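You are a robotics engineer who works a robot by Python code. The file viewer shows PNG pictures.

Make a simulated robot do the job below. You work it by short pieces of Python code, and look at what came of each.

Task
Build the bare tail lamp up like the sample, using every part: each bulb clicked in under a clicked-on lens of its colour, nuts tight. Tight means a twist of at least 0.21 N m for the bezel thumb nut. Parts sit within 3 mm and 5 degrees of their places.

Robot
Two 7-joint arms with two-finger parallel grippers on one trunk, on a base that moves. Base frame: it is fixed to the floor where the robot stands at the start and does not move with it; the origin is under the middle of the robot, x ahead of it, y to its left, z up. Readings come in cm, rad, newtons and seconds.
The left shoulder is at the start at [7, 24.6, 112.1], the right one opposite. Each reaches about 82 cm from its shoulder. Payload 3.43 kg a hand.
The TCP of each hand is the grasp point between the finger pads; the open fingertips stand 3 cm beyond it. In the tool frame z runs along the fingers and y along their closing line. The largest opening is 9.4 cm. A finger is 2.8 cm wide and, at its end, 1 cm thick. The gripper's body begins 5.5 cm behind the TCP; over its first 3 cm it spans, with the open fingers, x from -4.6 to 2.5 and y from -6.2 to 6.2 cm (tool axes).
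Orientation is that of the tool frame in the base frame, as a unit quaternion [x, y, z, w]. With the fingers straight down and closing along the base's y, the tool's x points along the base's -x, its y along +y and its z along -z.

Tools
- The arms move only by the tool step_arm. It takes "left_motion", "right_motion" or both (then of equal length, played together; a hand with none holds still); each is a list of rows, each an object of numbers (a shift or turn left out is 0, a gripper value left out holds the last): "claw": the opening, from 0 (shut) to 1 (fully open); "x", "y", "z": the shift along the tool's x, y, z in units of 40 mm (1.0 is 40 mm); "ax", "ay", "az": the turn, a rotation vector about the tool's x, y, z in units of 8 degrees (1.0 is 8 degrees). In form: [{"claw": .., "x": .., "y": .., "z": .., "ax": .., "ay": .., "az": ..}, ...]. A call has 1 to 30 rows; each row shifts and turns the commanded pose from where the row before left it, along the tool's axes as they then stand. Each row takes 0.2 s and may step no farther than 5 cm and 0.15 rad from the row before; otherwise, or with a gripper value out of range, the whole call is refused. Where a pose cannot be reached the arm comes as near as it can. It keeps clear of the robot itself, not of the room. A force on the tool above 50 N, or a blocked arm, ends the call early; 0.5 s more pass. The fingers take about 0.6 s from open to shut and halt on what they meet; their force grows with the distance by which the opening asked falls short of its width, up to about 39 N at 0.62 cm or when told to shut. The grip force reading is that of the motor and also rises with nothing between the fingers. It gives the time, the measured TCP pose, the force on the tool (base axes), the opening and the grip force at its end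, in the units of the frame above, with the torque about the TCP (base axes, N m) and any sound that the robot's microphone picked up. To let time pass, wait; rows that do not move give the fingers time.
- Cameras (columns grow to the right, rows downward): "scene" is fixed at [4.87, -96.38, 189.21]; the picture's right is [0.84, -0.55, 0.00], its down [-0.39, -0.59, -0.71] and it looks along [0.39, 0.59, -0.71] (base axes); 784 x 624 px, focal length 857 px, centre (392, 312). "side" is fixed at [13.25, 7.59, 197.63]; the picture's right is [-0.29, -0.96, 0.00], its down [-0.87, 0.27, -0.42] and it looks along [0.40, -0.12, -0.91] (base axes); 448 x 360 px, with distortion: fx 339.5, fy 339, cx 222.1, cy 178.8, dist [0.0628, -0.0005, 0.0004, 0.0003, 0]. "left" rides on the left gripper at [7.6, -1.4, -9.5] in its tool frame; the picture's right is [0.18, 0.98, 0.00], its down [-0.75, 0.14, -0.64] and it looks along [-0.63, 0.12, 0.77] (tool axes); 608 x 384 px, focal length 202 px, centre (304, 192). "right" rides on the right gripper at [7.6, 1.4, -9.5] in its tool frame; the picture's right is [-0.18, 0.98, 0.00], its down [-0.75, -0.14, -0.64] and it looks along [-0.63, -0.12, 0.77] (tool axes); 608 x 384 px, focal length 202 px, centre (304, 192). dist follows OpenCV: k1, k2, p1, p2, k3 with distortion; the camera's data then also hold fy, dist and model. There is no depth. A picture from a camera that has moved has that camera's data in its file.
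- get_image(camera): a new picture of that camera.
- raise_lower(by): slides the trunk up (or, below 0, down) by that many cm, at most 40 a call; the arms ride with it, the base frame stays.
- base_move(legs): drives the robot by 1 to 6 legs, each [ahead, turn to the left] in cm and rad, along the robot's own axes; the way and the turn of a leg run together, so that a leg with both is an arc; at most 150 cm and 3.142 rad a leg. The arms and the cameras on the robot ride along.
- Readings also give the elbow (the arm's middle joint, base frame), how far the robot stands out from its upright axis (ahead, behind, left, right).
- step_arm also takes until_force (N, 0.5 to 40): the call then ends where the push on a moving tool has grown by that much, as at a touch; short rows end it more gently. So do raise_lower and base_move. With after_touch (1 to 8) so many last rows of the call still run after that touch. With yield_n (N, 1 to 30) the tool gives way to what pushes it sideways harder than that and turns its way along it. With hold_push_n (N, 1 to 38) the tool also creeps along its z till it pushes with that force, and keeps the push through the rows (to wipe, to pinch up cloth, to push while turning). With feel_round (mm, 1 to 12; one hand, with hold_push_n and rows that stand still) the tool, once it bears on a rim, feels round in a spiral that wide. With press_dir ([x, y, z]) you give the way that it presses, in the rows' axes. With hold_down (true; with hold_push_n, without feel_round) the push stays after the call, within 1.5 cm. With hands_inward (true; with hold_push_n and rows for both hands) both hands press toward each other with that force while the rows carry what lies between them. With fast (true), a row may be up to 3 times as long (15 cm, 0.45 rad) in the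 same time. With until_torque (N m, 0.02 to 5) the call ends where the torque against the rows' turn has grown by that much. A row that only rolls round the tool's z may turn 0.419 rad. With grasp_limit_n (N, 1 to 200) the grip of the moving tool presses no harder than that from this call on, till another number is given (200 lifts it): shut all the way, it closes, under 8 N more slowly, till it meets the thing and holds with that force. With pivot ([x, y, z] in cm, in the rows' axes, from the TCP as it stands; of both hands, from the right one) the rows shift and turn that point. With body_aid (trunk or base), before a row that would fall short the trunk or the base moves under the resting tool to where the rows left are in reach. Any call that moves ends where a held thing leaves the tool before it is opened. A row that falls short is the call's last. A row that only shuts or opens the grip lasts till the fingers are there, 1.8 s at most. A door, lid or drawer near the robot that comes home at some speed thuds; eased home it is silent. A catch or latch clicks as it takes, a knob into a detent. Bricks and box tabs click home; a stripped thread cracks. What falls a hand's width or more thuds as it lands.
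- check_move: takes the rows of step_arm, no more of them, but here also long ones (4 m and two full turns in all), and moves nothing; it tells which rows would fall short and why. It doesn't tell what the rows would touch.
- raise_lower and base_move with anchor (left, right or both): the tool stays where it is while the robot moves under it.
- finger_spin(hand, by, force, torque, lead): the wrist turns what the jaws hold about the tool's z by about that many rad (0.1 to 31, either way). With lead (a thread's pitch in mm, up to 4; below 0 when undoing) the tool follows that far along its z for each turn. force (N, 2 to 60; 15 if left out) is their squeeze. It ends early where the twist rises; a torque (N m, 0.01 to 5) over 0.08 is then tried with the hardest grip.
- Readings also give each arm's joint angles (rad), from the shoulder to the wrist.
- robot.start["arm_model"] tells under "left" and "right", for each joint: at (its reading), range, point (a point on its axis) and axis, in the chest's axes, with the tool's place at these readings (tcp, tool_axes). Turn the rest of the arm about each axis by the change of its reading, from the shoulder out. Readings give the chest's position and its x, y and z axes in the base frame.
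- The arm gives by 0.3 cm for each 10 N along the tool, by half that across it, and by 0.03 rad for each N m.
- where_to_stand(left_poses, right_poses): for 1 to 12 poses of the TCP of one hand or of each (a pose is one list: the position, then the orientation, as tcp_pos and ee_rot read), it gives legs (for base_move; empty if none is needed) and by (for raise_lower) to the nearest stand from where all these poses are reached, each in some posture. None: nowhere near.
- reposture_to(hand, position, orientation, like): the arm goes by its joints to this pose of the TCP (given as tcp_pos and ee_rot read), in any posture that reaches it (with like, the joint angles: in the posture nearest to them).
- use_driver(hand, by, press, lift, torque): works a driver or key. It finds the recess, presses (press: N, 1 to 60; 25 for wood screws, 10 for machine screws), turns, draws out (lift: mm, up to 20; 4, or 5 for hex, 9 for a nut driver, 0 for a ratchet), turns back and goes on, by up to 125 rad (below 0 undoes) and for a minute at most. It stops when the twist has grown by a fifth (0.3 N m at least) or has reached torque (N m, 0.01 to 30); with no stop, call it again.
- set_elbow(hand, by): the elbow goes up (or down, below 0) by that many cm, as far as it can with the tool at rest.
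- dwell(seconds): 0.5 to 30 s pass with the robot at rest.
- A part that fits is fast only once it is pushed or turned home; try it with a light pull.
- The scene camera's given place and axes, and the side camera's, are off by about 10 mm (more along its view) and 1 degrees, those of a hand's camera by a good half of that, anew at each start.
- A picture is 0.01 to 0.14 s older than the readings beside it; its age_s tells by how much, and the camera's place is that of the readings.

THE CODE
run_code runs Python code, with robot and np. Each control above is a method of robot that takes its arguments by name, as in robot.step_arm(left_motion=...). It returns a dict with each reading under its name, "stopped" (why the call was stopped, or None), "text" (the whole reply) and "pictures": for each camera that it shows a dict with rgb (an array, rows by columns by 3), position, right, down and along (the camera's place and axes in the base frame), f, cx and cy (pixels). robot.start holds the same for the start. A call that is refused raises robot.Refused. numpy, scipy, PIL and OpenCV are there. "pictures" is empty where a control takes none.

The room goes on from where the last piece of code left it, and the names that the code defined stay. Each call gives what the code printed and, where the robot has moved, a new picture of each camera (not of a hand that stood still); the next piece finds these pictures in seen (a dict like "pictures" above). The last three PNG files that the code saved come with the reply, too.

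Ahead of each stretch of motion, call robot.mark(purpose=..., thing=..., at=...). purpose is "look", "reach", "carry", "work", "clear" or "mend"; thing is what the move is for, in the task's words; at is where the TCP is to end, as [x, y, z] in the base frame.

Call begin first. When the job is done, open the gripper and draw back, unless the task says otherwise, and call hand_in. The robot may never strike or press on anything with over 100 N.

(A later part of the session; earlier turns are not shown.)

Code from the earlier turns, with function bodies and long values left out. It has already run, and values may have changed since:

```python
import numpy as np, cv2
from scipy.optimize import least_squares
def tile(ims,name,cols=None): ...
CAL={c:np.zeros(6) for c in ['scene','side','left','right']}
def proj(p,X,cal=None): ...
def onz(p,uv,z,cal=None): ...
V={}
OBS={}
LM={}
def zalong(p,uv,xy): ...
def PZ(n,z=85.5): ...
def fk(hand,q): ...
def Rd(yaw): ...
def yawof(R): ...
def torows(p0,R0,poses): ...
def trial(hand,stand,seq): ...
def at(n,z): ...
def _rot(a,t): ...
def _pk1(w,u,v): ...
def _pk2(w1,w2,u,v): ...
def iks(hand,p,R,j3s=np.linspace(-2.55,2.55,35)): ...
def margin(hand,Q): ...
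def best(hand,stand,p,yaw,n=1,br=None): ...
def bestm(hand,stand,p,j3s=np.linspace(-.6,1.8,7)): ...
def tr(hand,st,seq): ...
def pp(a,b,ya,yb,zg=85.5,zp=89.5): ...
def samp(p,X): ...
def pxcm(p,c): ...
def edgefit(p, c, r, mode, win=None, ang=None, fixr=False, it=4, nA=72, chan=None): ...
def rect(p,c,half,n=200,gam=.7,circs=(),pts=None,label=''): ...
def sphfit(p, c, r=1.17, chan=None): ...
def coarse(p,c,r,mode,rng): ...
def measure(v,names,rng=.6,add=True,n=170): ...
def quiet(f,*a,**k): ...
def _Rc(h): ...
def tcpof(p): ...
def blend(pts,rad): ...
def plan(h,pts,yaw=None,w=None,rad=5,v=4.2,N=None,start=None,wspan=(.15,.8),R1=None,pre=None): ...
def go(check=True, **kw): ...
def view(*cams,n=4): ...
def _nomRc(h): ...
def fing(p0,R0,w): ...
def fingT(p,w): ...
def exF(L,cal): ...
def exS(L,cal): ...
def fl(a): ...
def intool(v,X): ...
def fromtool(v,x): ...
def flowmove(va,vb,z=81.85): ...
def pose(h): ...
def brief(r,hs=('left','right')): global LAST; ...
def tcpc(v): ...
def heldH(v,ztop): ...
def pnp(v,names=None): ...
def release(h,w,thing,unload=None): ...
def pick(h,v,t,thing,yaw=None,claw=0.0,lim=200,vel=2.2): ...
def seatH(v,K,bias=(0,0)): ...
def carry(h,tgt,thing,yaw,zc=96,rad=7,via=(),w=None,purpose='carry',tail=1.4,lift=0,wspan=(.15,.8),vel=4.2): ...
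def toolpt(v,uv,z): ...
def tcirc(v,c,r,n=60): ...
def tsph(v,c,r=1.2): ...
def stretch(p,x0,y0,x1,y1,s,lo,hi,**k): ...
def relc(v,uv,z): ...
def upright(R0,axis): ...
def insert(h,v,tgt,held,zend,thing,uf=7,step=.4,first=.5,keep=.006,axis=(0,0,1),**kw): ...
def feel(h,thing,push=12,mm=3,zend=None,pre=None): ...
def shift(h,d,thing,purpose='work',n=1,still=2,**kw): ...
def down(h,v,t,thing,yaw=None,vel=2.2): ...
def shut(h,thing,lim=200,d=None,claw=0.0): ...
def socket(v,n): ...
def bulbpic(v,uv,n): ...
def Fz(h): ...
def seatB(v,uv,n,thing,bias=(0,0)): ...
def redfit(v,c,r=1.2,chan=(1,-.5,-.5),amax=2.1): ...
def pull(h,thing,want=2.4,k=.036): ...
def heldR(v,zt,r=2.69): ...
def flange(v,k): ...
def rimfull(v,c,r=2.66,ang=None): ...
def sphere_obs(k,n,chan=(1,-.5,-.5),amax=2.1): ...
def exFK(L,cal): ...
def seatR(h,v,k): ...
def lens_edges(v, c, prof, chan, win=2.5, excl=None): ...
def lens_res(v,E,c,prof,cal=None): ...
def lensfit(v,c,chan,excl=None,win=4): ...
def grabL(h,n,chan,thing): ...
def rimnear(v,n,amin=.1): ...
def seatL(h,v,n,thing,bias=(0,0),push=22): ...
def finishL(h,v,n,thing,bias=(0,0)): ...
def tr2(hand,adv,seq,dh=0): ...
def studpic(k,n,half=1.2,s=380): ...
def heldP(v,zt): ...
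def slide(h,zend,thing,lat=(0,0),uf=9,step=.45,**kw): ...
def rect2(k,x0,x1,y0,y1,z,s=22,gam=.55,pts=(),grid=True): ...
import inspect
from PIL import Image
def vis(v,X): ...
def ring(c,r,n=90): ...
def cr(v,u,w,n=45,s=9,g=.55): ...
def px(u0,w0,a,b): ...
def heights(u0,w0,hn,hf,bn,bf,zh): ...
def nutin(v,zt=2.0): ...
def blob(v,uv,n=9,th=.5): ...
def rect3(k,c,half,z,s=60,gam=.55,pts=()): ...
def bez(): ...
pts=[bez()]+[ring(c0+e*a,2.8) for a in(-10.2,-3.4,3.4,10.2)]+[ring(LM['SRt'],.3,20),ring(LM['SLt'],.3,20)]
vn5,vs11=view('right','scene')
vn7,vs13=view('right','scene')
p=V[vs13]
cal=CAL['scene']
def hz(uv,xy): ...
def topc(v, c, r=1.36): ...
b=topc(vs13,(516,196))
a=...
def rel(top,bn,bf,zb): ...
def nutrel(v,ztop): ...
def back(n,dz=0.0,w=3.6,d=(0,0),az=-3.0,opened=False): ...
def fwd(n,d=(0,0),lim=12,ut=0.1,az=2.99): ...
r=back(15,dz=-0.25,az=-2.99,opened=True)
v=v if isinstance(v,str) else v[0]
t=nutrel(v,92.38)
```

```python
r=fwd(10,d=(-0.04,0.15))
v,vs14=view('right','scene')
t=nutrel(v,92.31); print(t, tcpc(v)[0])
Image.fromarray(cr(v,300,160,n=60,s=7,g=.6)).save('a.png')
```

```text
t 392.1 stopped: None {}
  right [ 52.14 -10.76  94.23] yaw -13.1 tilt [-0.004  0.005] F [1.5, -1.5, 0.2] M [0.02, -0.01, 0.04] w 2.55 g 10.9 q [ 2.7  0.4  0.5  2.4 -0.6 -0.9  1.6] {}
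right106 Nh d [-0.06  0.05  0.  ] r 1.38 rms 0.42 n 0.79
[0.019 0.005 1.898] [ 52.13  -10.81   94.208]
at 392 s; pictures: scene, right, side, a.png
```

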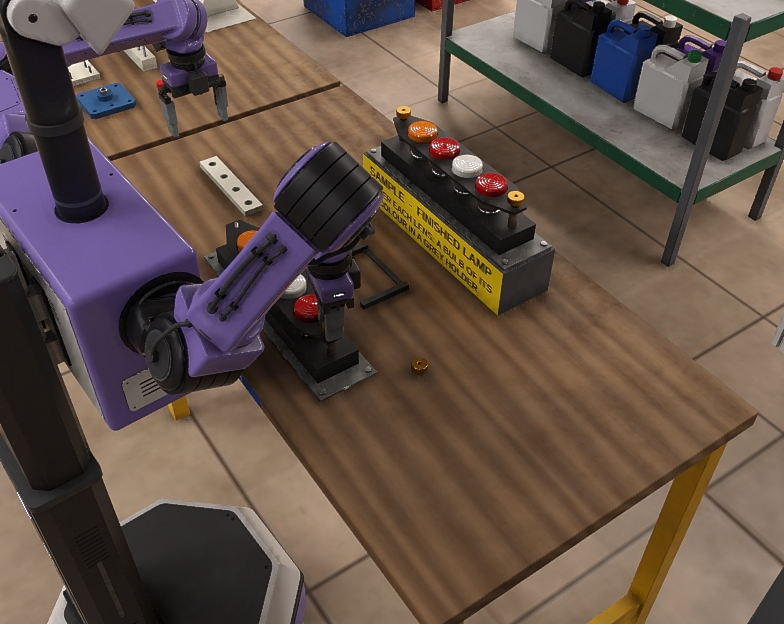

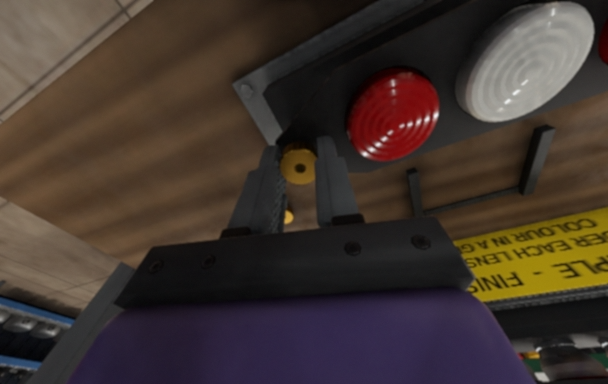

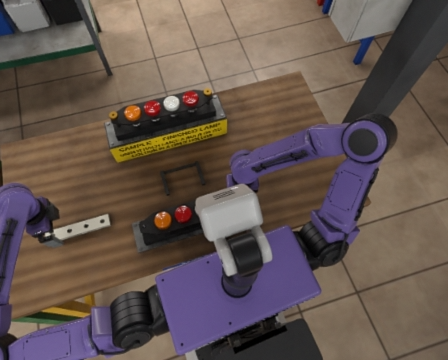

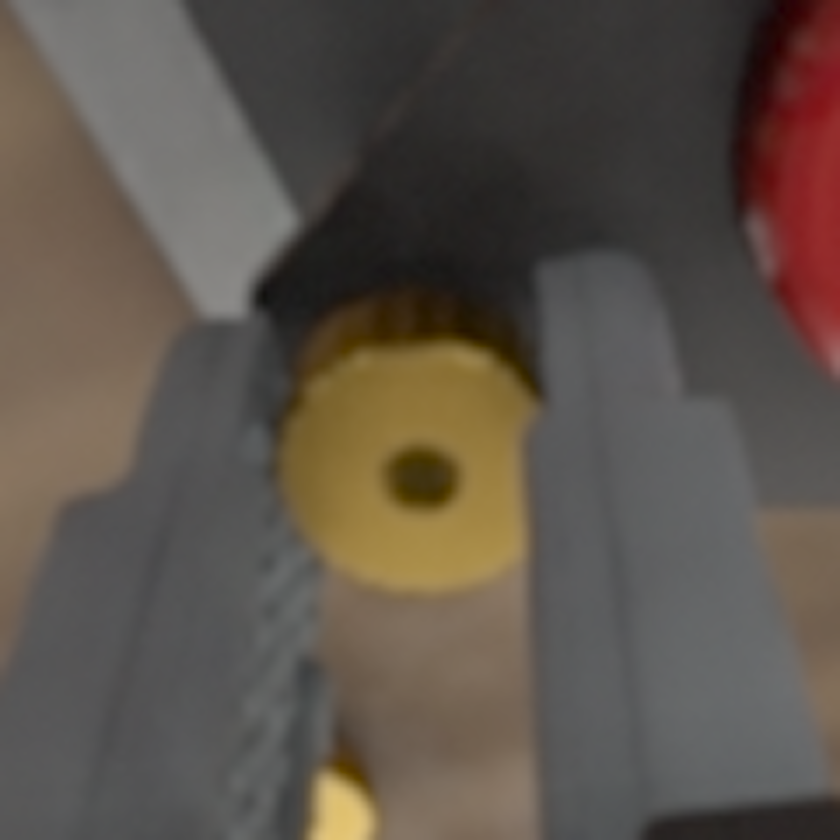

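```python
for k in range(2):
    back(10,az=-2.99,w=3.5)
    r=fwd(10)
    if r['stopped']: break
v,vs15=view('right','scene')
t=nutrel(v,92.2); print(t, tcpc(v)[0])
Image.fromarray(cr(v,300,160,n=60,s=7,g=.6)).save('a.png')
```

```text
t 395.2 stopped: None {}
  right [ 51.94 -10.8   94.31] yaw -133.8 tilt [-0.005  0.004] F [-0.3, 0.4, -0.2] M [0.01, 0.02, 0.0] w 3.47 g 0.1 q [ 2.   0.9  1.2  2.4 -0.9 -1.6 -2. ] {}
t 398.6 stopped: None {}
  right [ 52.   -10.78  94.19] yaw -13.3 tilt [-0.007  0.01 ] F [-4.3, 3.8, 0.1] M [0.04, 0.07, 0.04] w 2.54 g 10.6 q [ 2.7  0.5  0.5  2.4 -0.7 -0.9  1.7] {}
t 402.4 stopped: None {}
  right [ 52.12 -10.96  94.3 ] yaw -133.6 tilt [-0.006  0.008] F [-0.7, -0.9, 0.3] M [0.0, -0.02, -0.03] w 3.46 g 0.0 q [ 2.   0.9  1.2  2.4 -0.9 -1.6 -2. ] {}
t 405.9 stopped: None {}
  right [ 51.97 -10.76  94.22] yaw -13.3 tilt [-0.012  0.011] F [-4.4, 4.2, -0.7] M [0.04, 0.11, 0.02] w 2.56 g 10.8 q [ 2.7  0.5  0.5  2.4 -0.7 -0.9  1.7] {}
right107 Nh d [ 0.14 -0.01  0.  ] r 1.38 rms 0.35 n 0.79
[-0.184 -0.005  2.011] [ 51.906 -10.766  94.213]
at 406 s; pictures: scene, side, a.png
```

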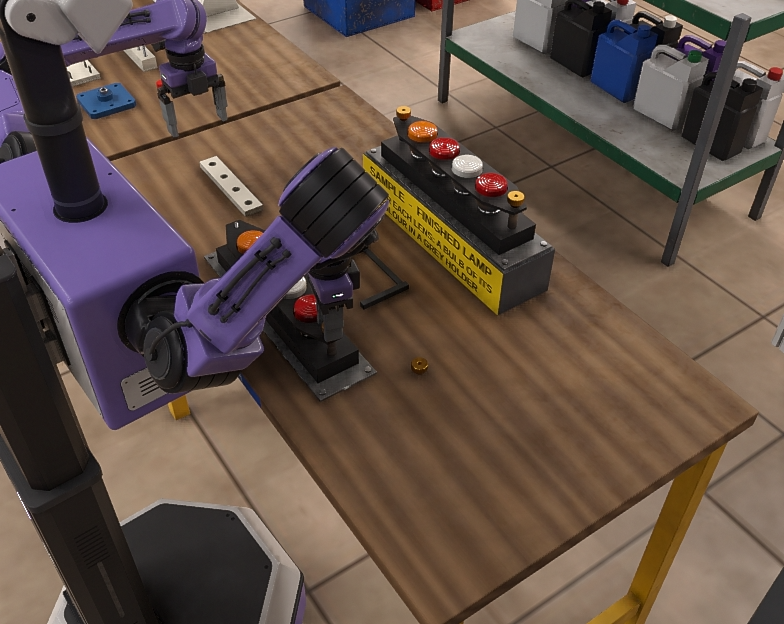

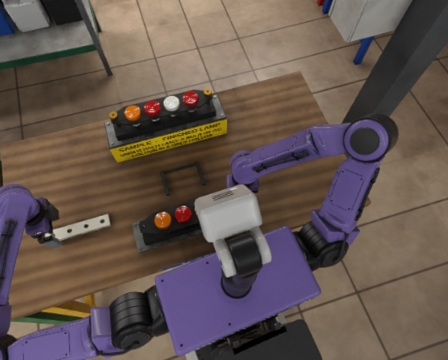

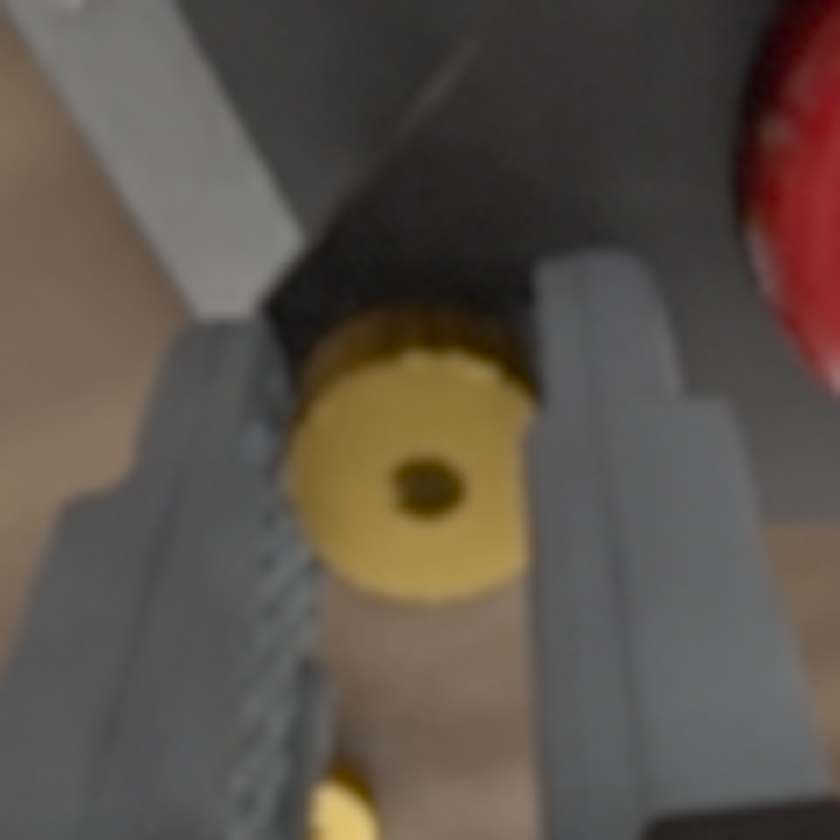

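```python
back(10,az=-2.99,w=3.5)
v8,vs16=view('right','scene')
print(nutrel(v8,92.2), tcpc(v8)[0])
tile([cr('right105',300,140,n=70,s=6,g=.6),cr(v8,300,140,n=70,s=6,g=.6),rect3('right105',(52,-9),(6,6),90.15,s=70,pts=pts),rect3(v8,(52,-9),(6,6),90.15,s=70,pts=pts)],'a.png',2)
```

```text
t 409.7 stopped: None {}
  right [ 52.16 -10.89  94.24] yaw -133.8 tilt [-0.007  0.006] F [-0.1, -0.3, -0.2] M [-0.01, -0.01, 0.03] w 3.45 g 0.0 q [ 2.   0.9  1.2  2.4 -0.9 -1.6 -2. ] {}
right108 Nh d [-0.09  0.11  0.  ] r 1.39 rms 0.47 n 1.00
[-0.035 -0.175  2.084] [ 52.17  -10.883  94.282]
at 410 s; pictures: scene, right, side, a.png
```

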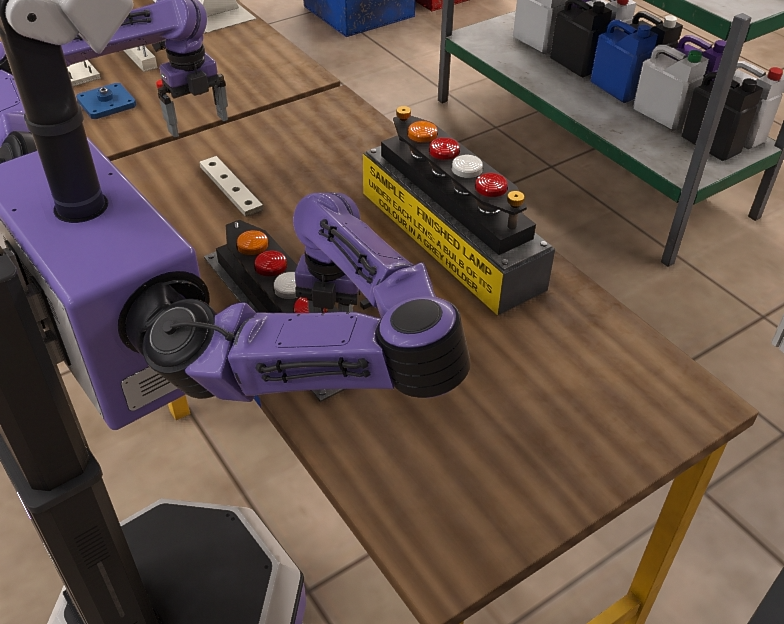

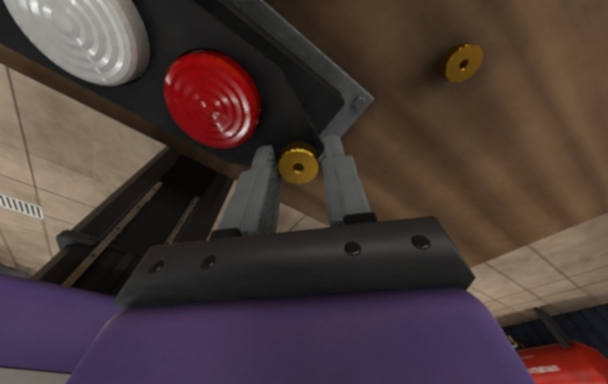

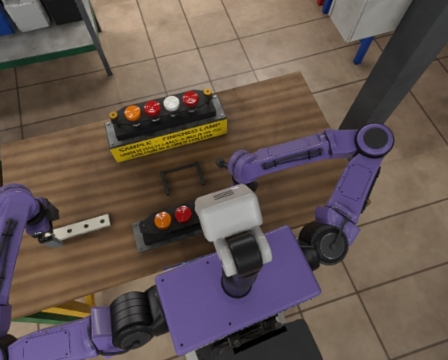

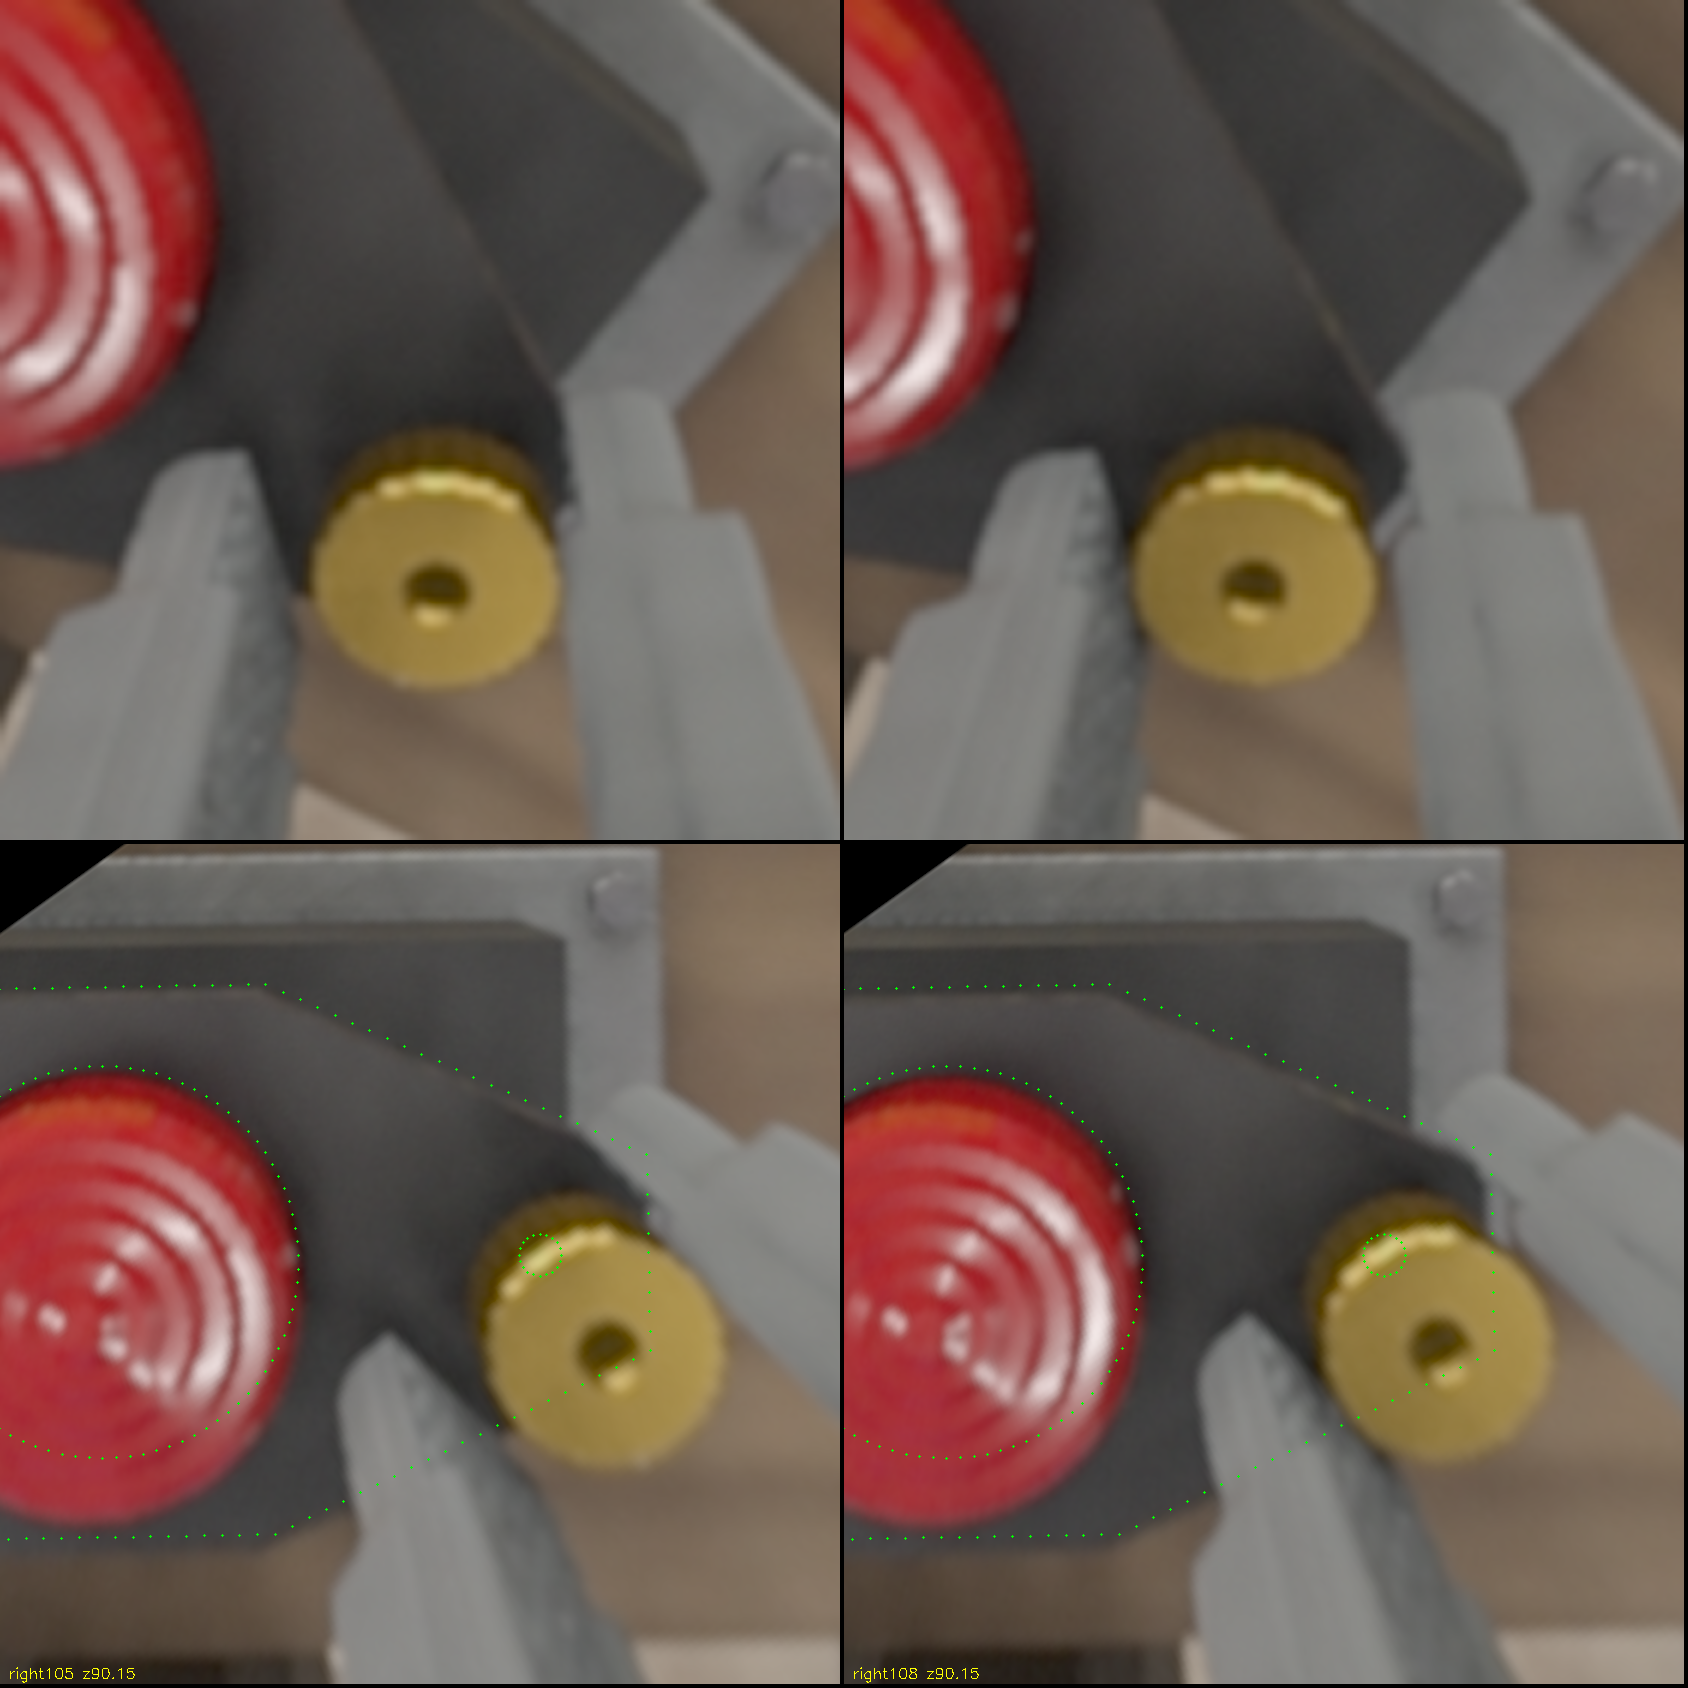

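```python
r=fwd(10,d=(-0.02,-0.09))
if not r['stopped']:
    back(10,az=-2.99,w=3.5)
    r=fwd(10)
v9,vs17=view('right','scene')
t=nutrel(v9,92.05); print(t, tcpc(v9)[0])
Image.fromarray(cr(v9,300,160,n=60,s=7,g=.6)).save('a.png')
```

```text
t 412.2 stopped: stopped in row 8 (right hand): the torque grew by the amount asked; the commanded pose is now the measured one {}
  right [ 52.13 -10.84  94.25] yaw 123.8 tilt [-0.004  0.006] F [3.1, 1.0, 0.6] M [0.02, -0.06, -0.16] w 2.68 g 9.7 q [ 2.3  0.8  0.9  2.4 -0.9 -1.4 -0.3] {}
right109 Nh d [-0.07  0.14  0.  ] r 1.44 rms 0.34 n 0.81
[-0.209 -0.048  2.26 ] [ 52.22  -10.915  94.309]
at 412 s; pictures: scene, right, side, a.png
```

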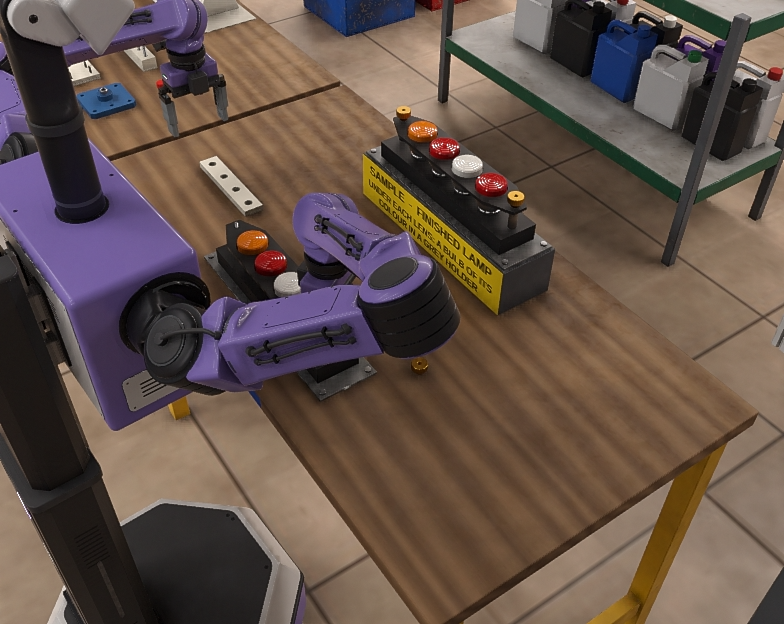

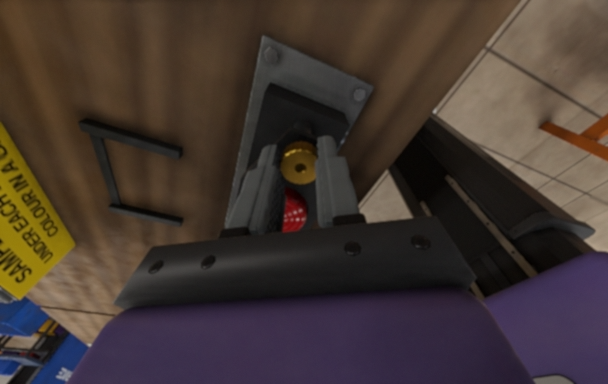

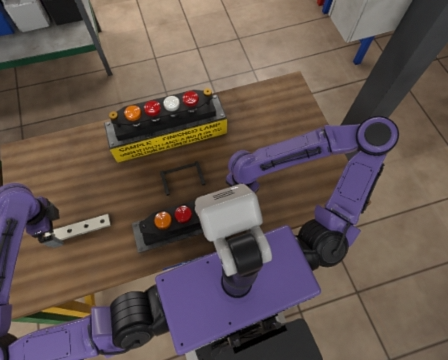

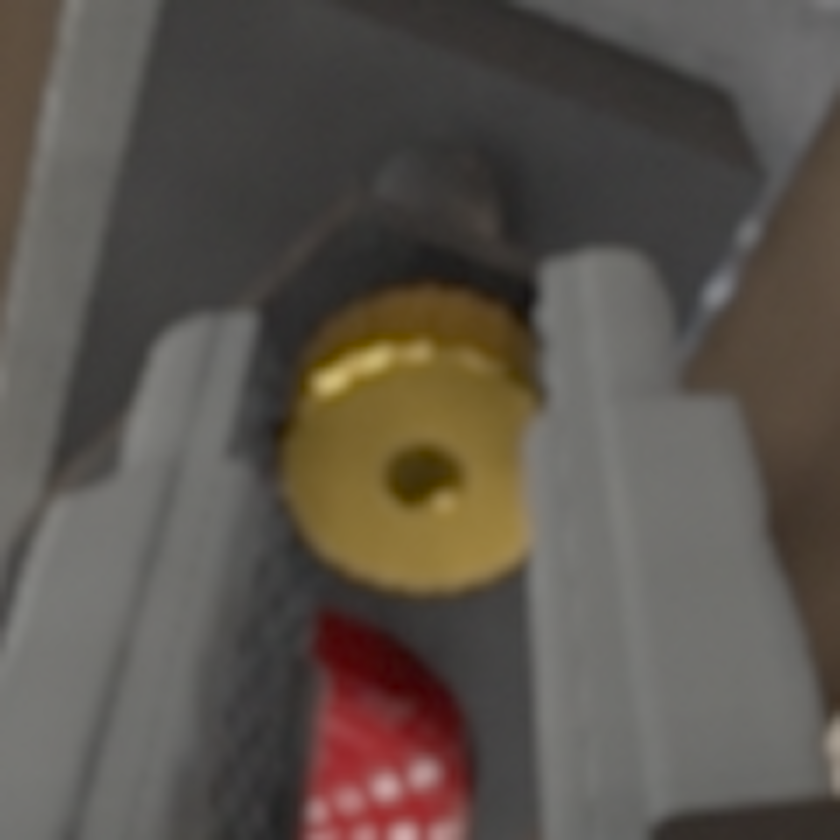

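```python
p,R=pose('right'); robot.mark(purpose='work',thing='bezel thumb nut',at=fl(p))
r=brief(robot.step_arm(right_motion=[{'az':0.5},{'az':0.45}]),('right',))
r=brief(robot.step_arm(right_motion=[{'claw':0.0}]+[{'az':0.06}]*14,grasp_limit_n=28,until_torque=0.28),('right',))
```

```text
t 413.1 stopped: None {}
  right [ 51.98 -10.8   94.26] yaw 118.7 tilt [-0.003  0.006] F [1.1, 1.6, -1.1] M [0.06, -0.03, 0.03] w 2.59 g 9.8 q [ 2.3  0.8  0.9  2.4 -0.9 -1.4 -0.2] {}
t 417.1 stopped: stopped in row 10 (right hand): the torque grew by the amount asked; the commanded pose is now the measured one {}
  right [ 52.02 -10.83  94.27] yaw 115.3 tilt [-0.     0.009] F [1.9, 3.0, -0.8] M [-0.09, -0.06, -0.02] w 2.53 g 22.2 q [ 2.3  0.8  0.9  2.4 -0.9 -1.4 -0.2] {}
at 417 s; pictures: scene, right, side
```

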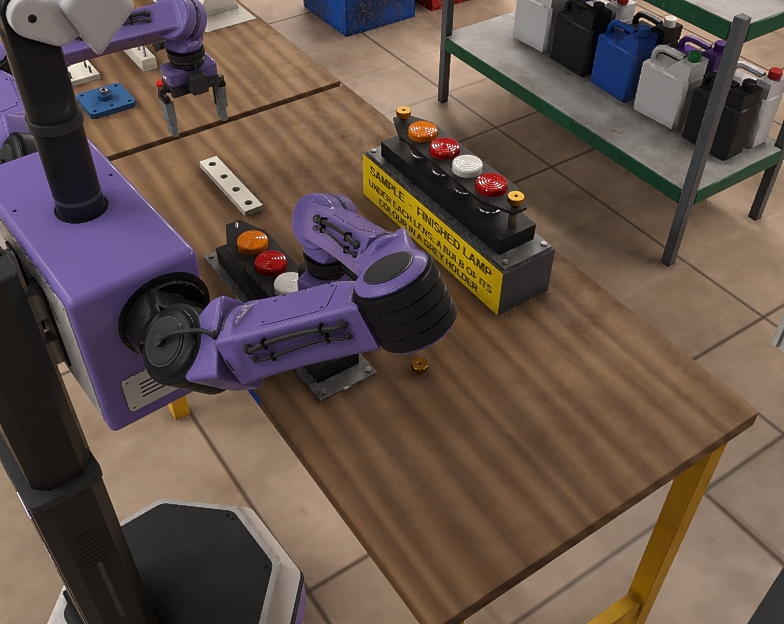

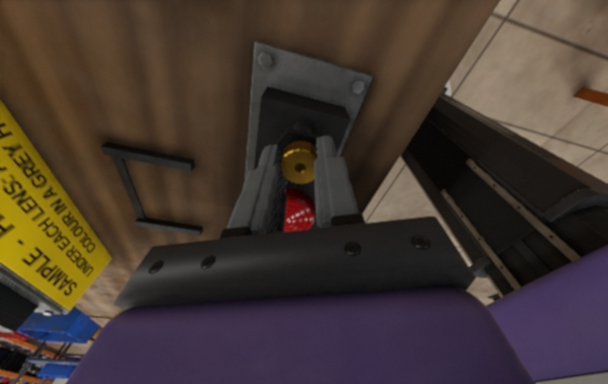

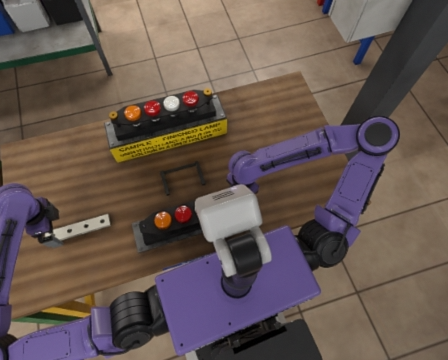

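```python
r=brief(robot.step_arm(right_motion=[{'az':0.05},{'az':0.04},{'az':0.0},{'az':0.0}]),('right',))
print(r['right_moment'],r['right_ee_rot'])
```

```text
t 418.0 stopped: None {}
  right [ 52.02 -10.83  94.26] yaw 115.3 tilt [0.    0.011] F [2.4, 2.4, 3.0] M [-0.03, 0.04, 0.18] w 2.53 g 22.0 q [ 2.3  0.8  0.9  2.4 -0.9 -1.4 -0.2] {'right_mean force': [1.59, 1.98, 2.79]}
[-0.03, 0.04, 0.18] [0.845, -0.535, -0.003, -0.005]
at 418 s; pictures: scene, side
```

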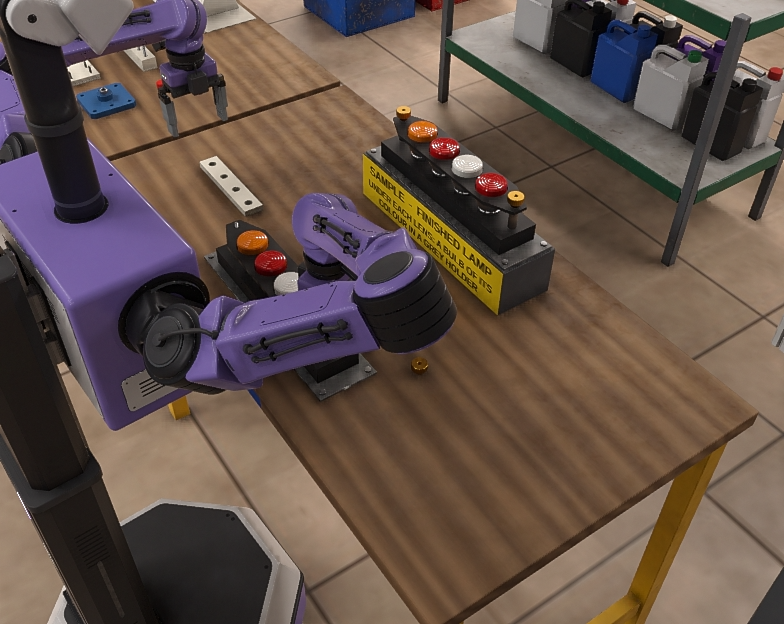

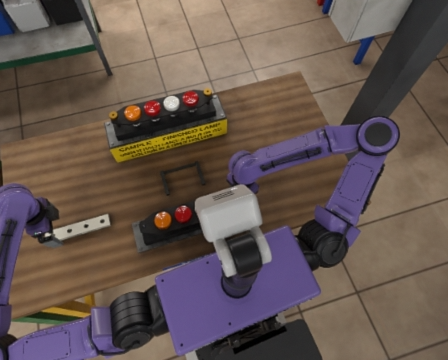

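```python
r=brief(robot.step_arm(right_motion=[{'az':0.055},{'az':0.0},{'az':0.0}]),('right',))
print(r['right_moment'],r['right_ee_rot'])
```

```text
t 418.7 stopped: None {}
  right [ 52.02 -10.72  94.21] yaw 114.8 tilt [0.001 0.011] F [1.4, 2.4, 3.9] M [-0.01, -0.01, 0.32] w 2.53 g 22.3 q [ 2.3  0.8  0.9  2.4 -0.9 -1.4 -0.2] {'right_mean force': [1.79, 1.86, 3.4]}
[-0.01, -0.01, 0.32] [0.842, -0.539, -0.003, -0.005]
at 419 s; pictures: scene, side
```

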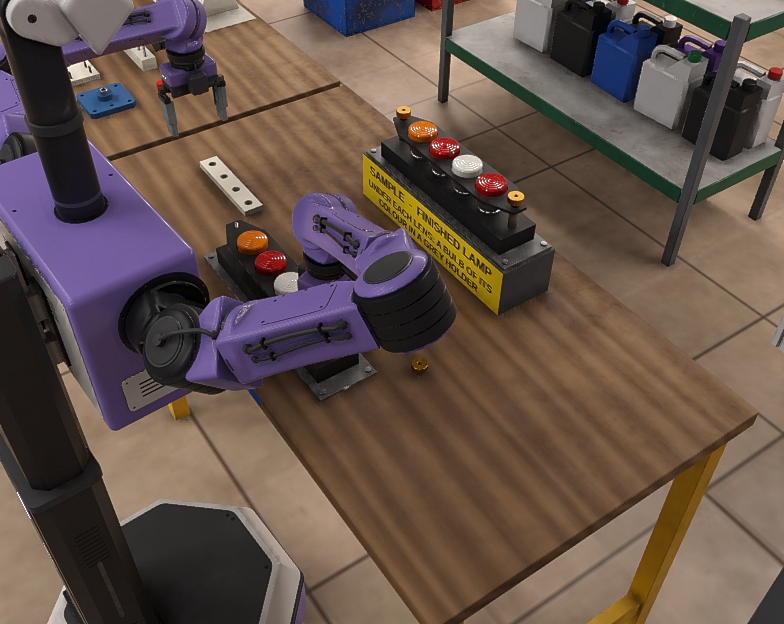

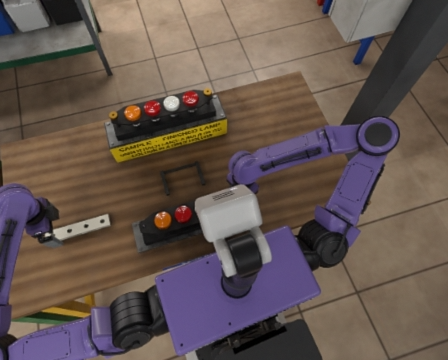

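```python
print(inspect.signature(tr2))
try:
    print(tr2('right',0,[([52.05,-10.8,98],115),([63.96,-19,97],185),([63.96,-19,85.6],185),([63.96,-19,98],185),([51.56,22.18,100],255),([51.56,22.18,94.3],255),([51.56,22.18,94.3],135),([51.56,22.18,94.3],15)]))
except Exception as ex: print('E',ex)
```

```text
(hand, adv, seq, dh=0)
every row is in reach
at 419 s; pictures: scene, side
```

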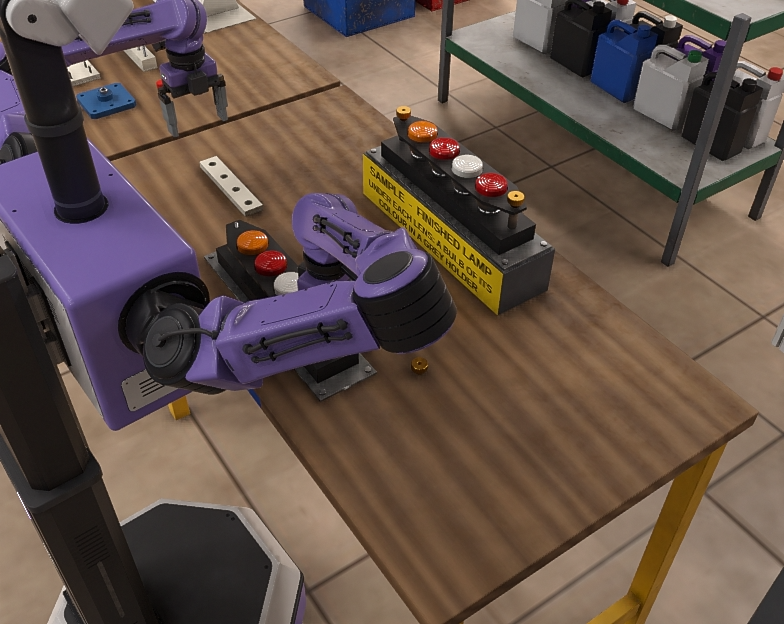

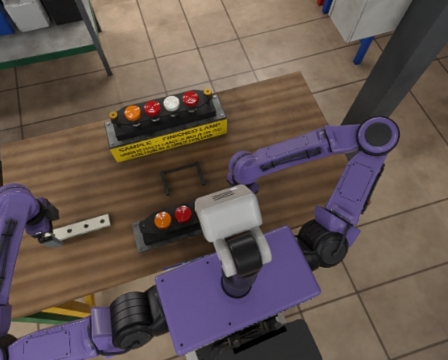

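```python
release('right',4.6,'bezel thumb nut',unload=0)
r=carry('right',[63.96,-18.99,90.0],'bezel thumb nut',185,zc=98.5,rad=4,lift=2.2,tail=1.4,purpose='reach',vel=3.2)
vm,vs18=view('right','scene')
m=measure(vm,['N1']); X=relc(vm,OBS[vm]['N1'],83.64); print(X,intool(vm,X),pose('right')[0])
uv=OBS[vm]['N1']
tile([cr(vm,int(uv[0]),int(uv[1]),n=60,s=7,g=.7),cr(vs18,325,332,n=30,s=14)],'a.png',2)
```

```text
t 419.7 stopped: None {}
  right [ 51.97 -10.9   94.25] yaw 114.6 tilt [0.   0.01] F [1.0, 0.3, 0.0] M [0.04, 0.02, 0.0] w 4.63 g 0.1 q [ 2.3  0.8  0.9  2.4 -0.9 -1.4 -0.2] {'right_mean force': [0.14, -0.08, 0.44]}
t 423.6 stopped: None {}
  right [ 63.96 -18.94  90.2 ] yaw -175.5 tilt [-0.001 -0.   ] F [-0.8, 0.6, 0.3] M [-0.05, 0.01, 0.03] w 4.63 g 0.0 q [ 2.   1.   1.   2.  -1.  -1.6 -1.7] {}
right110 N1 d [-0.17  0.03  0.  ] r 1.41 rms 0.34 n 1.00
[ 63.796 -18.964  83.64 ] [-0.121 -0.014  6.592] [ 63.959 -18.939  90.196]
at 424 s; pictures: scene, right, side, a.png
```

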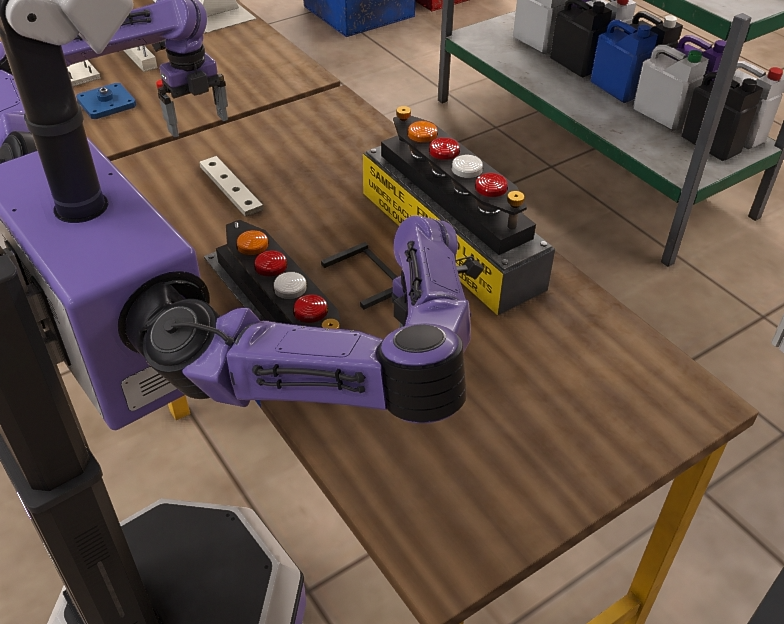

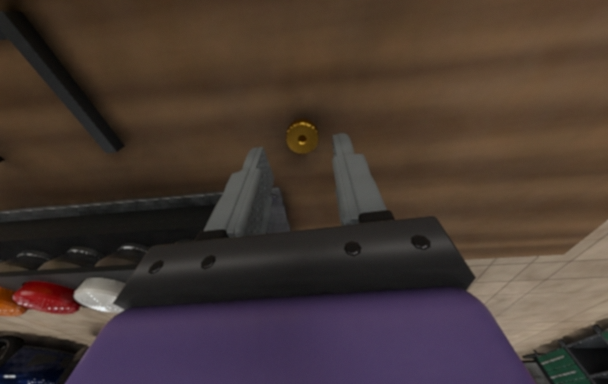

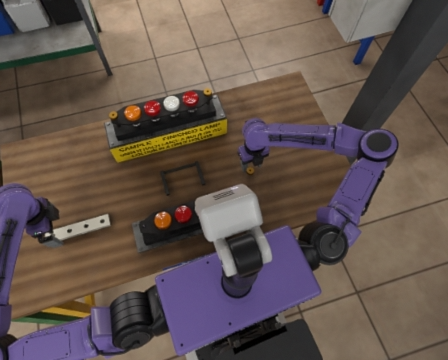

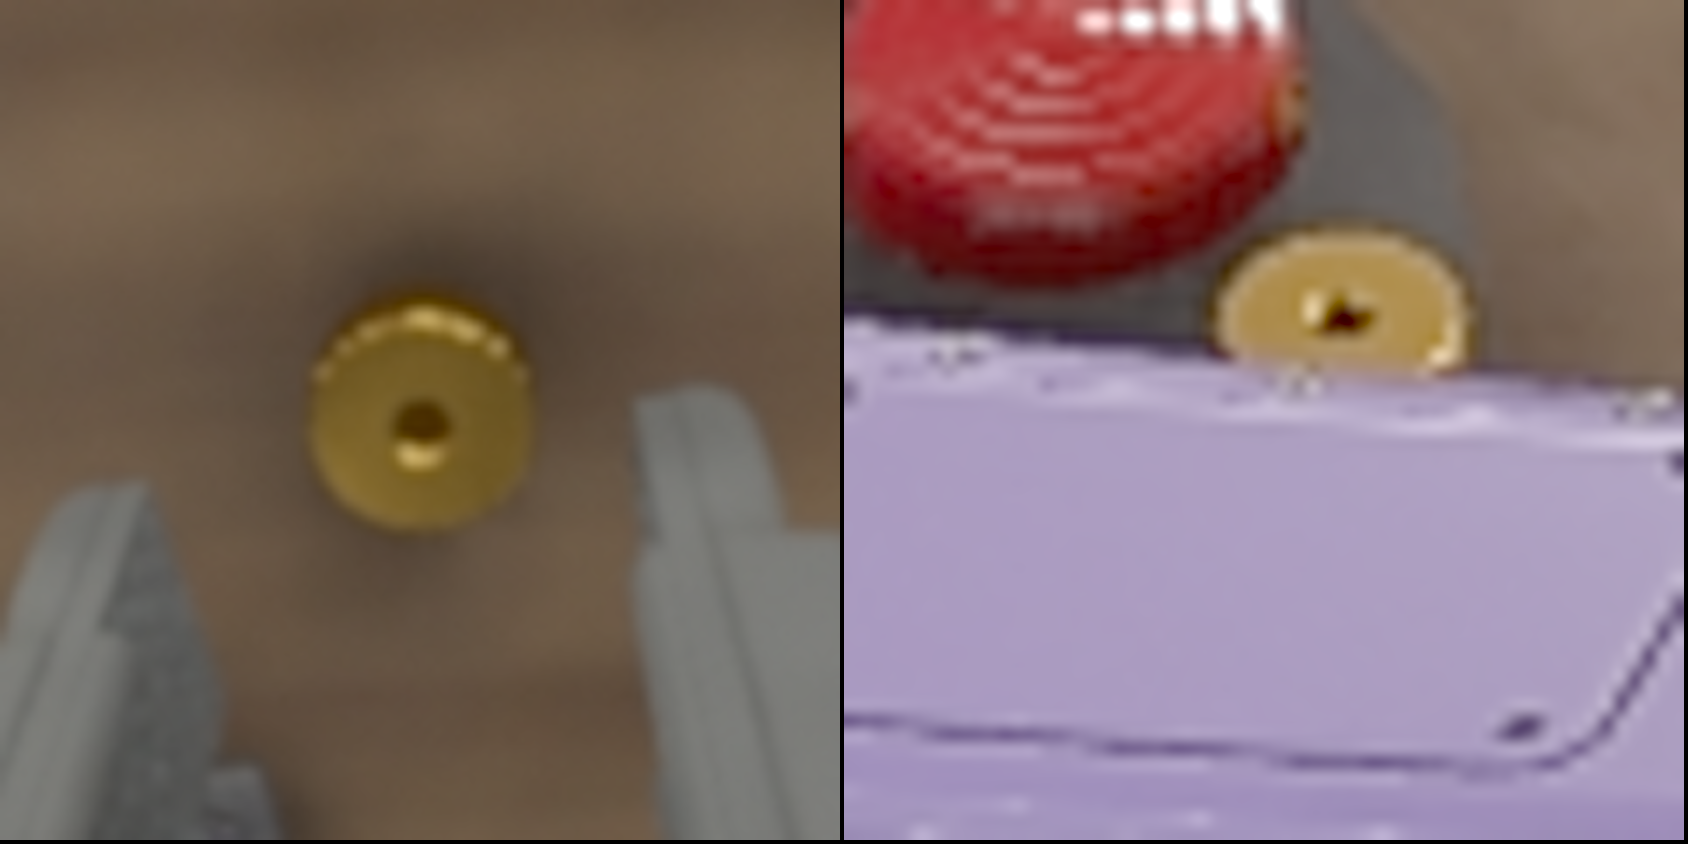

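```python
r=down('right',vm,[63.83,-18.98,85.55],'bezel thumb nut')
vm2=view('right'); vm2=vm2 if isinstance(vm2,str) else vm2[0]
m=measure(vm2,['N1']); X=relc(vm2,OBS[vm2]['N1'],83.64); t=intool(vm2,X); print(X,t,pose('right')[0])
Image.fromarray(cr(vm2,300,160,n=60,s=7,g=.7)).save('a.png')
```

```text
t 424.9 stopped: None {}
  right [ 63.89 -19.09  85.38] yaw -175.6 tilt [-0.    -0.001] F [0.2, -0.1, 0.3] M [0.01, 0.01, -0.02] w 4.63 g 0.0 q [ 1.8  1.   1.   2.  -1.2 -1.5 -1.8] {}
right111 N1 d [-0.11  0.04  0.  ] r 1.41 rms 0.35 n 0.93
[ 63.86 -18.95  83.64] [-0.088 -0.142  1.776] [ 63.895 -19.088  85.383]
at 425 s; pictures: scene, right, side, a.png
```

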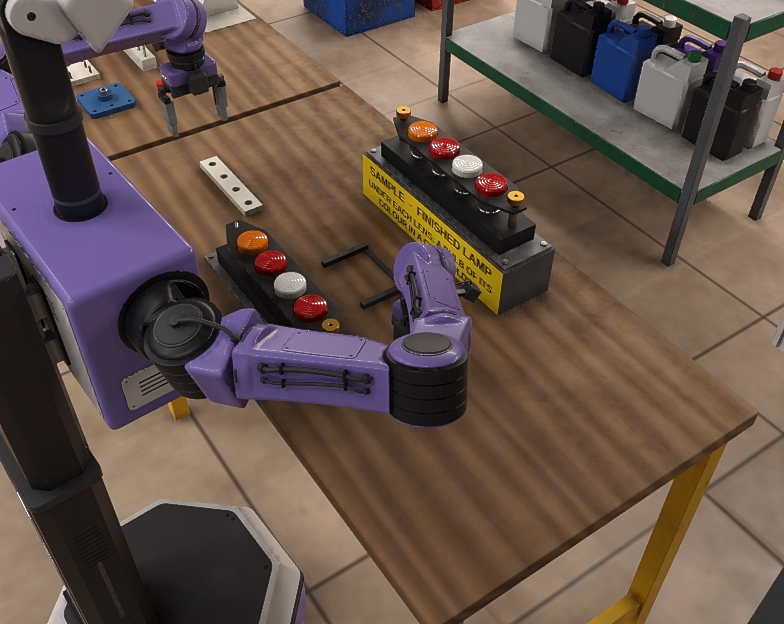

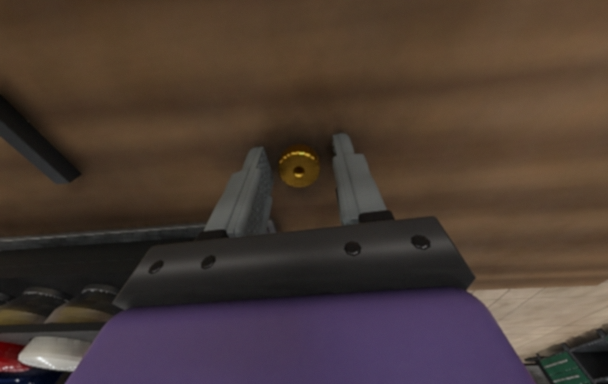

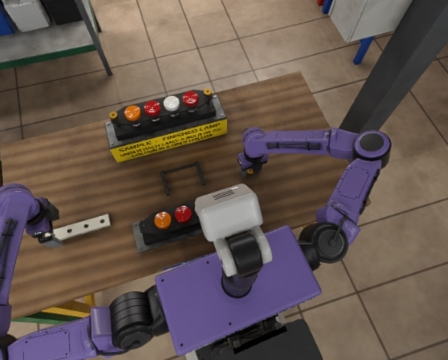

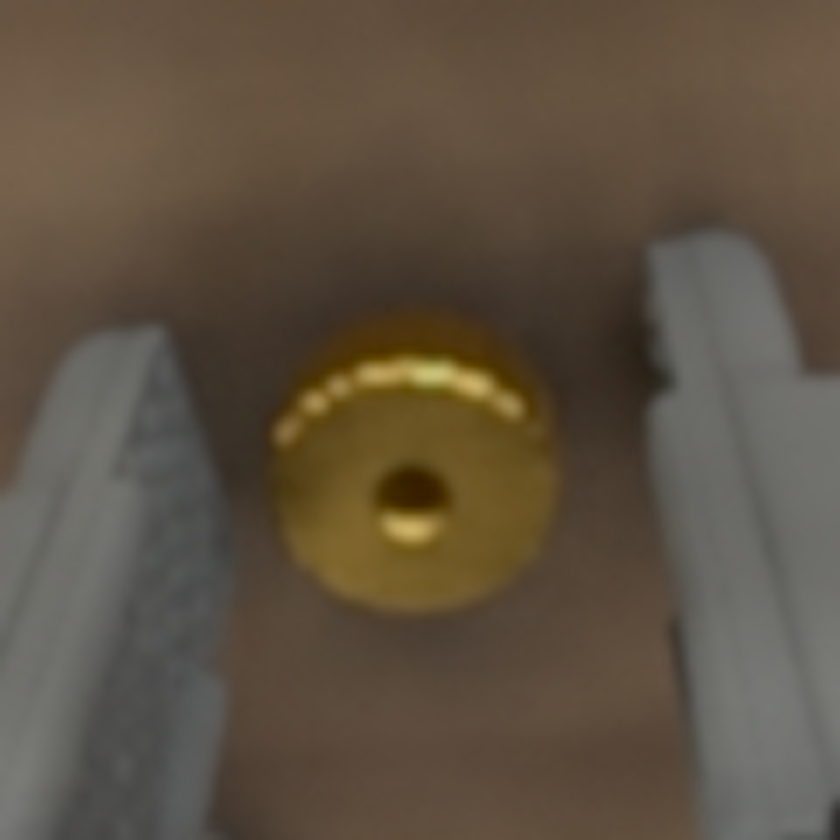

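```python
r=shut('right','bezel thumb nut',lim=25,d=(-0.05,-0.08,-0.05))
vm3=view('right'); vm3=vm3 if isinstance(vm3,str) else vm3[0]
t=nutrel(vm3,83.64); print(t); zgrip=pose('right')[0][2]; print(zgrip)
if 2.4<r['right_grip_width']<2.9:
    r=carry('right',[51.56,22.18,97.8],'bezel thumb nut',255,zc=99.5,rad=7,lift=1.2,tail=1.2)
    vm4,vs19=view('right','scene')
    print(pose('right')); t,m=nutin(vm4,t[2]); print(t)
    tile([cr(vm4,300,150,n=60,s=7,g=.6),rect3(vm4,(51.6,20),(6,6),90.15,s=70,pts=pts)],'a.png',2)
```

```text
t 425.9 stopped: None {}
  right [ 63.69 -19.1   85.4 ] yaw -175.3 tilt [-0.002 -0.002] F [0.0, -0.5, 0.8] M [0.03, 0.0, -0.02] w 2.72 g 17.2 q [ 1.8  1.   1.   2.  -1.2 -1.5 -1.8] {}
right112 Nh d [ 0.12 -0.01  0.  ] r 1.40 rms 0.27 n 0.78
[ 0.068 -0.013  1.671]
85.39560770557351
Traceback (most recent call last):
  File "code131", line 5, in <module>
    r=carry('right',[51.56,22.18,97.8],'bezel thumb nut',255,zc=99.5,rad=7,lift=1.2,tail=1.2)
  File "code44", line 14, in carry
    c=robot.check_move(**{h+'_motion':rows})
Refused: the rows must be a list of 1 to 30 entries
at 426 s; pictures: scene, right, side
```

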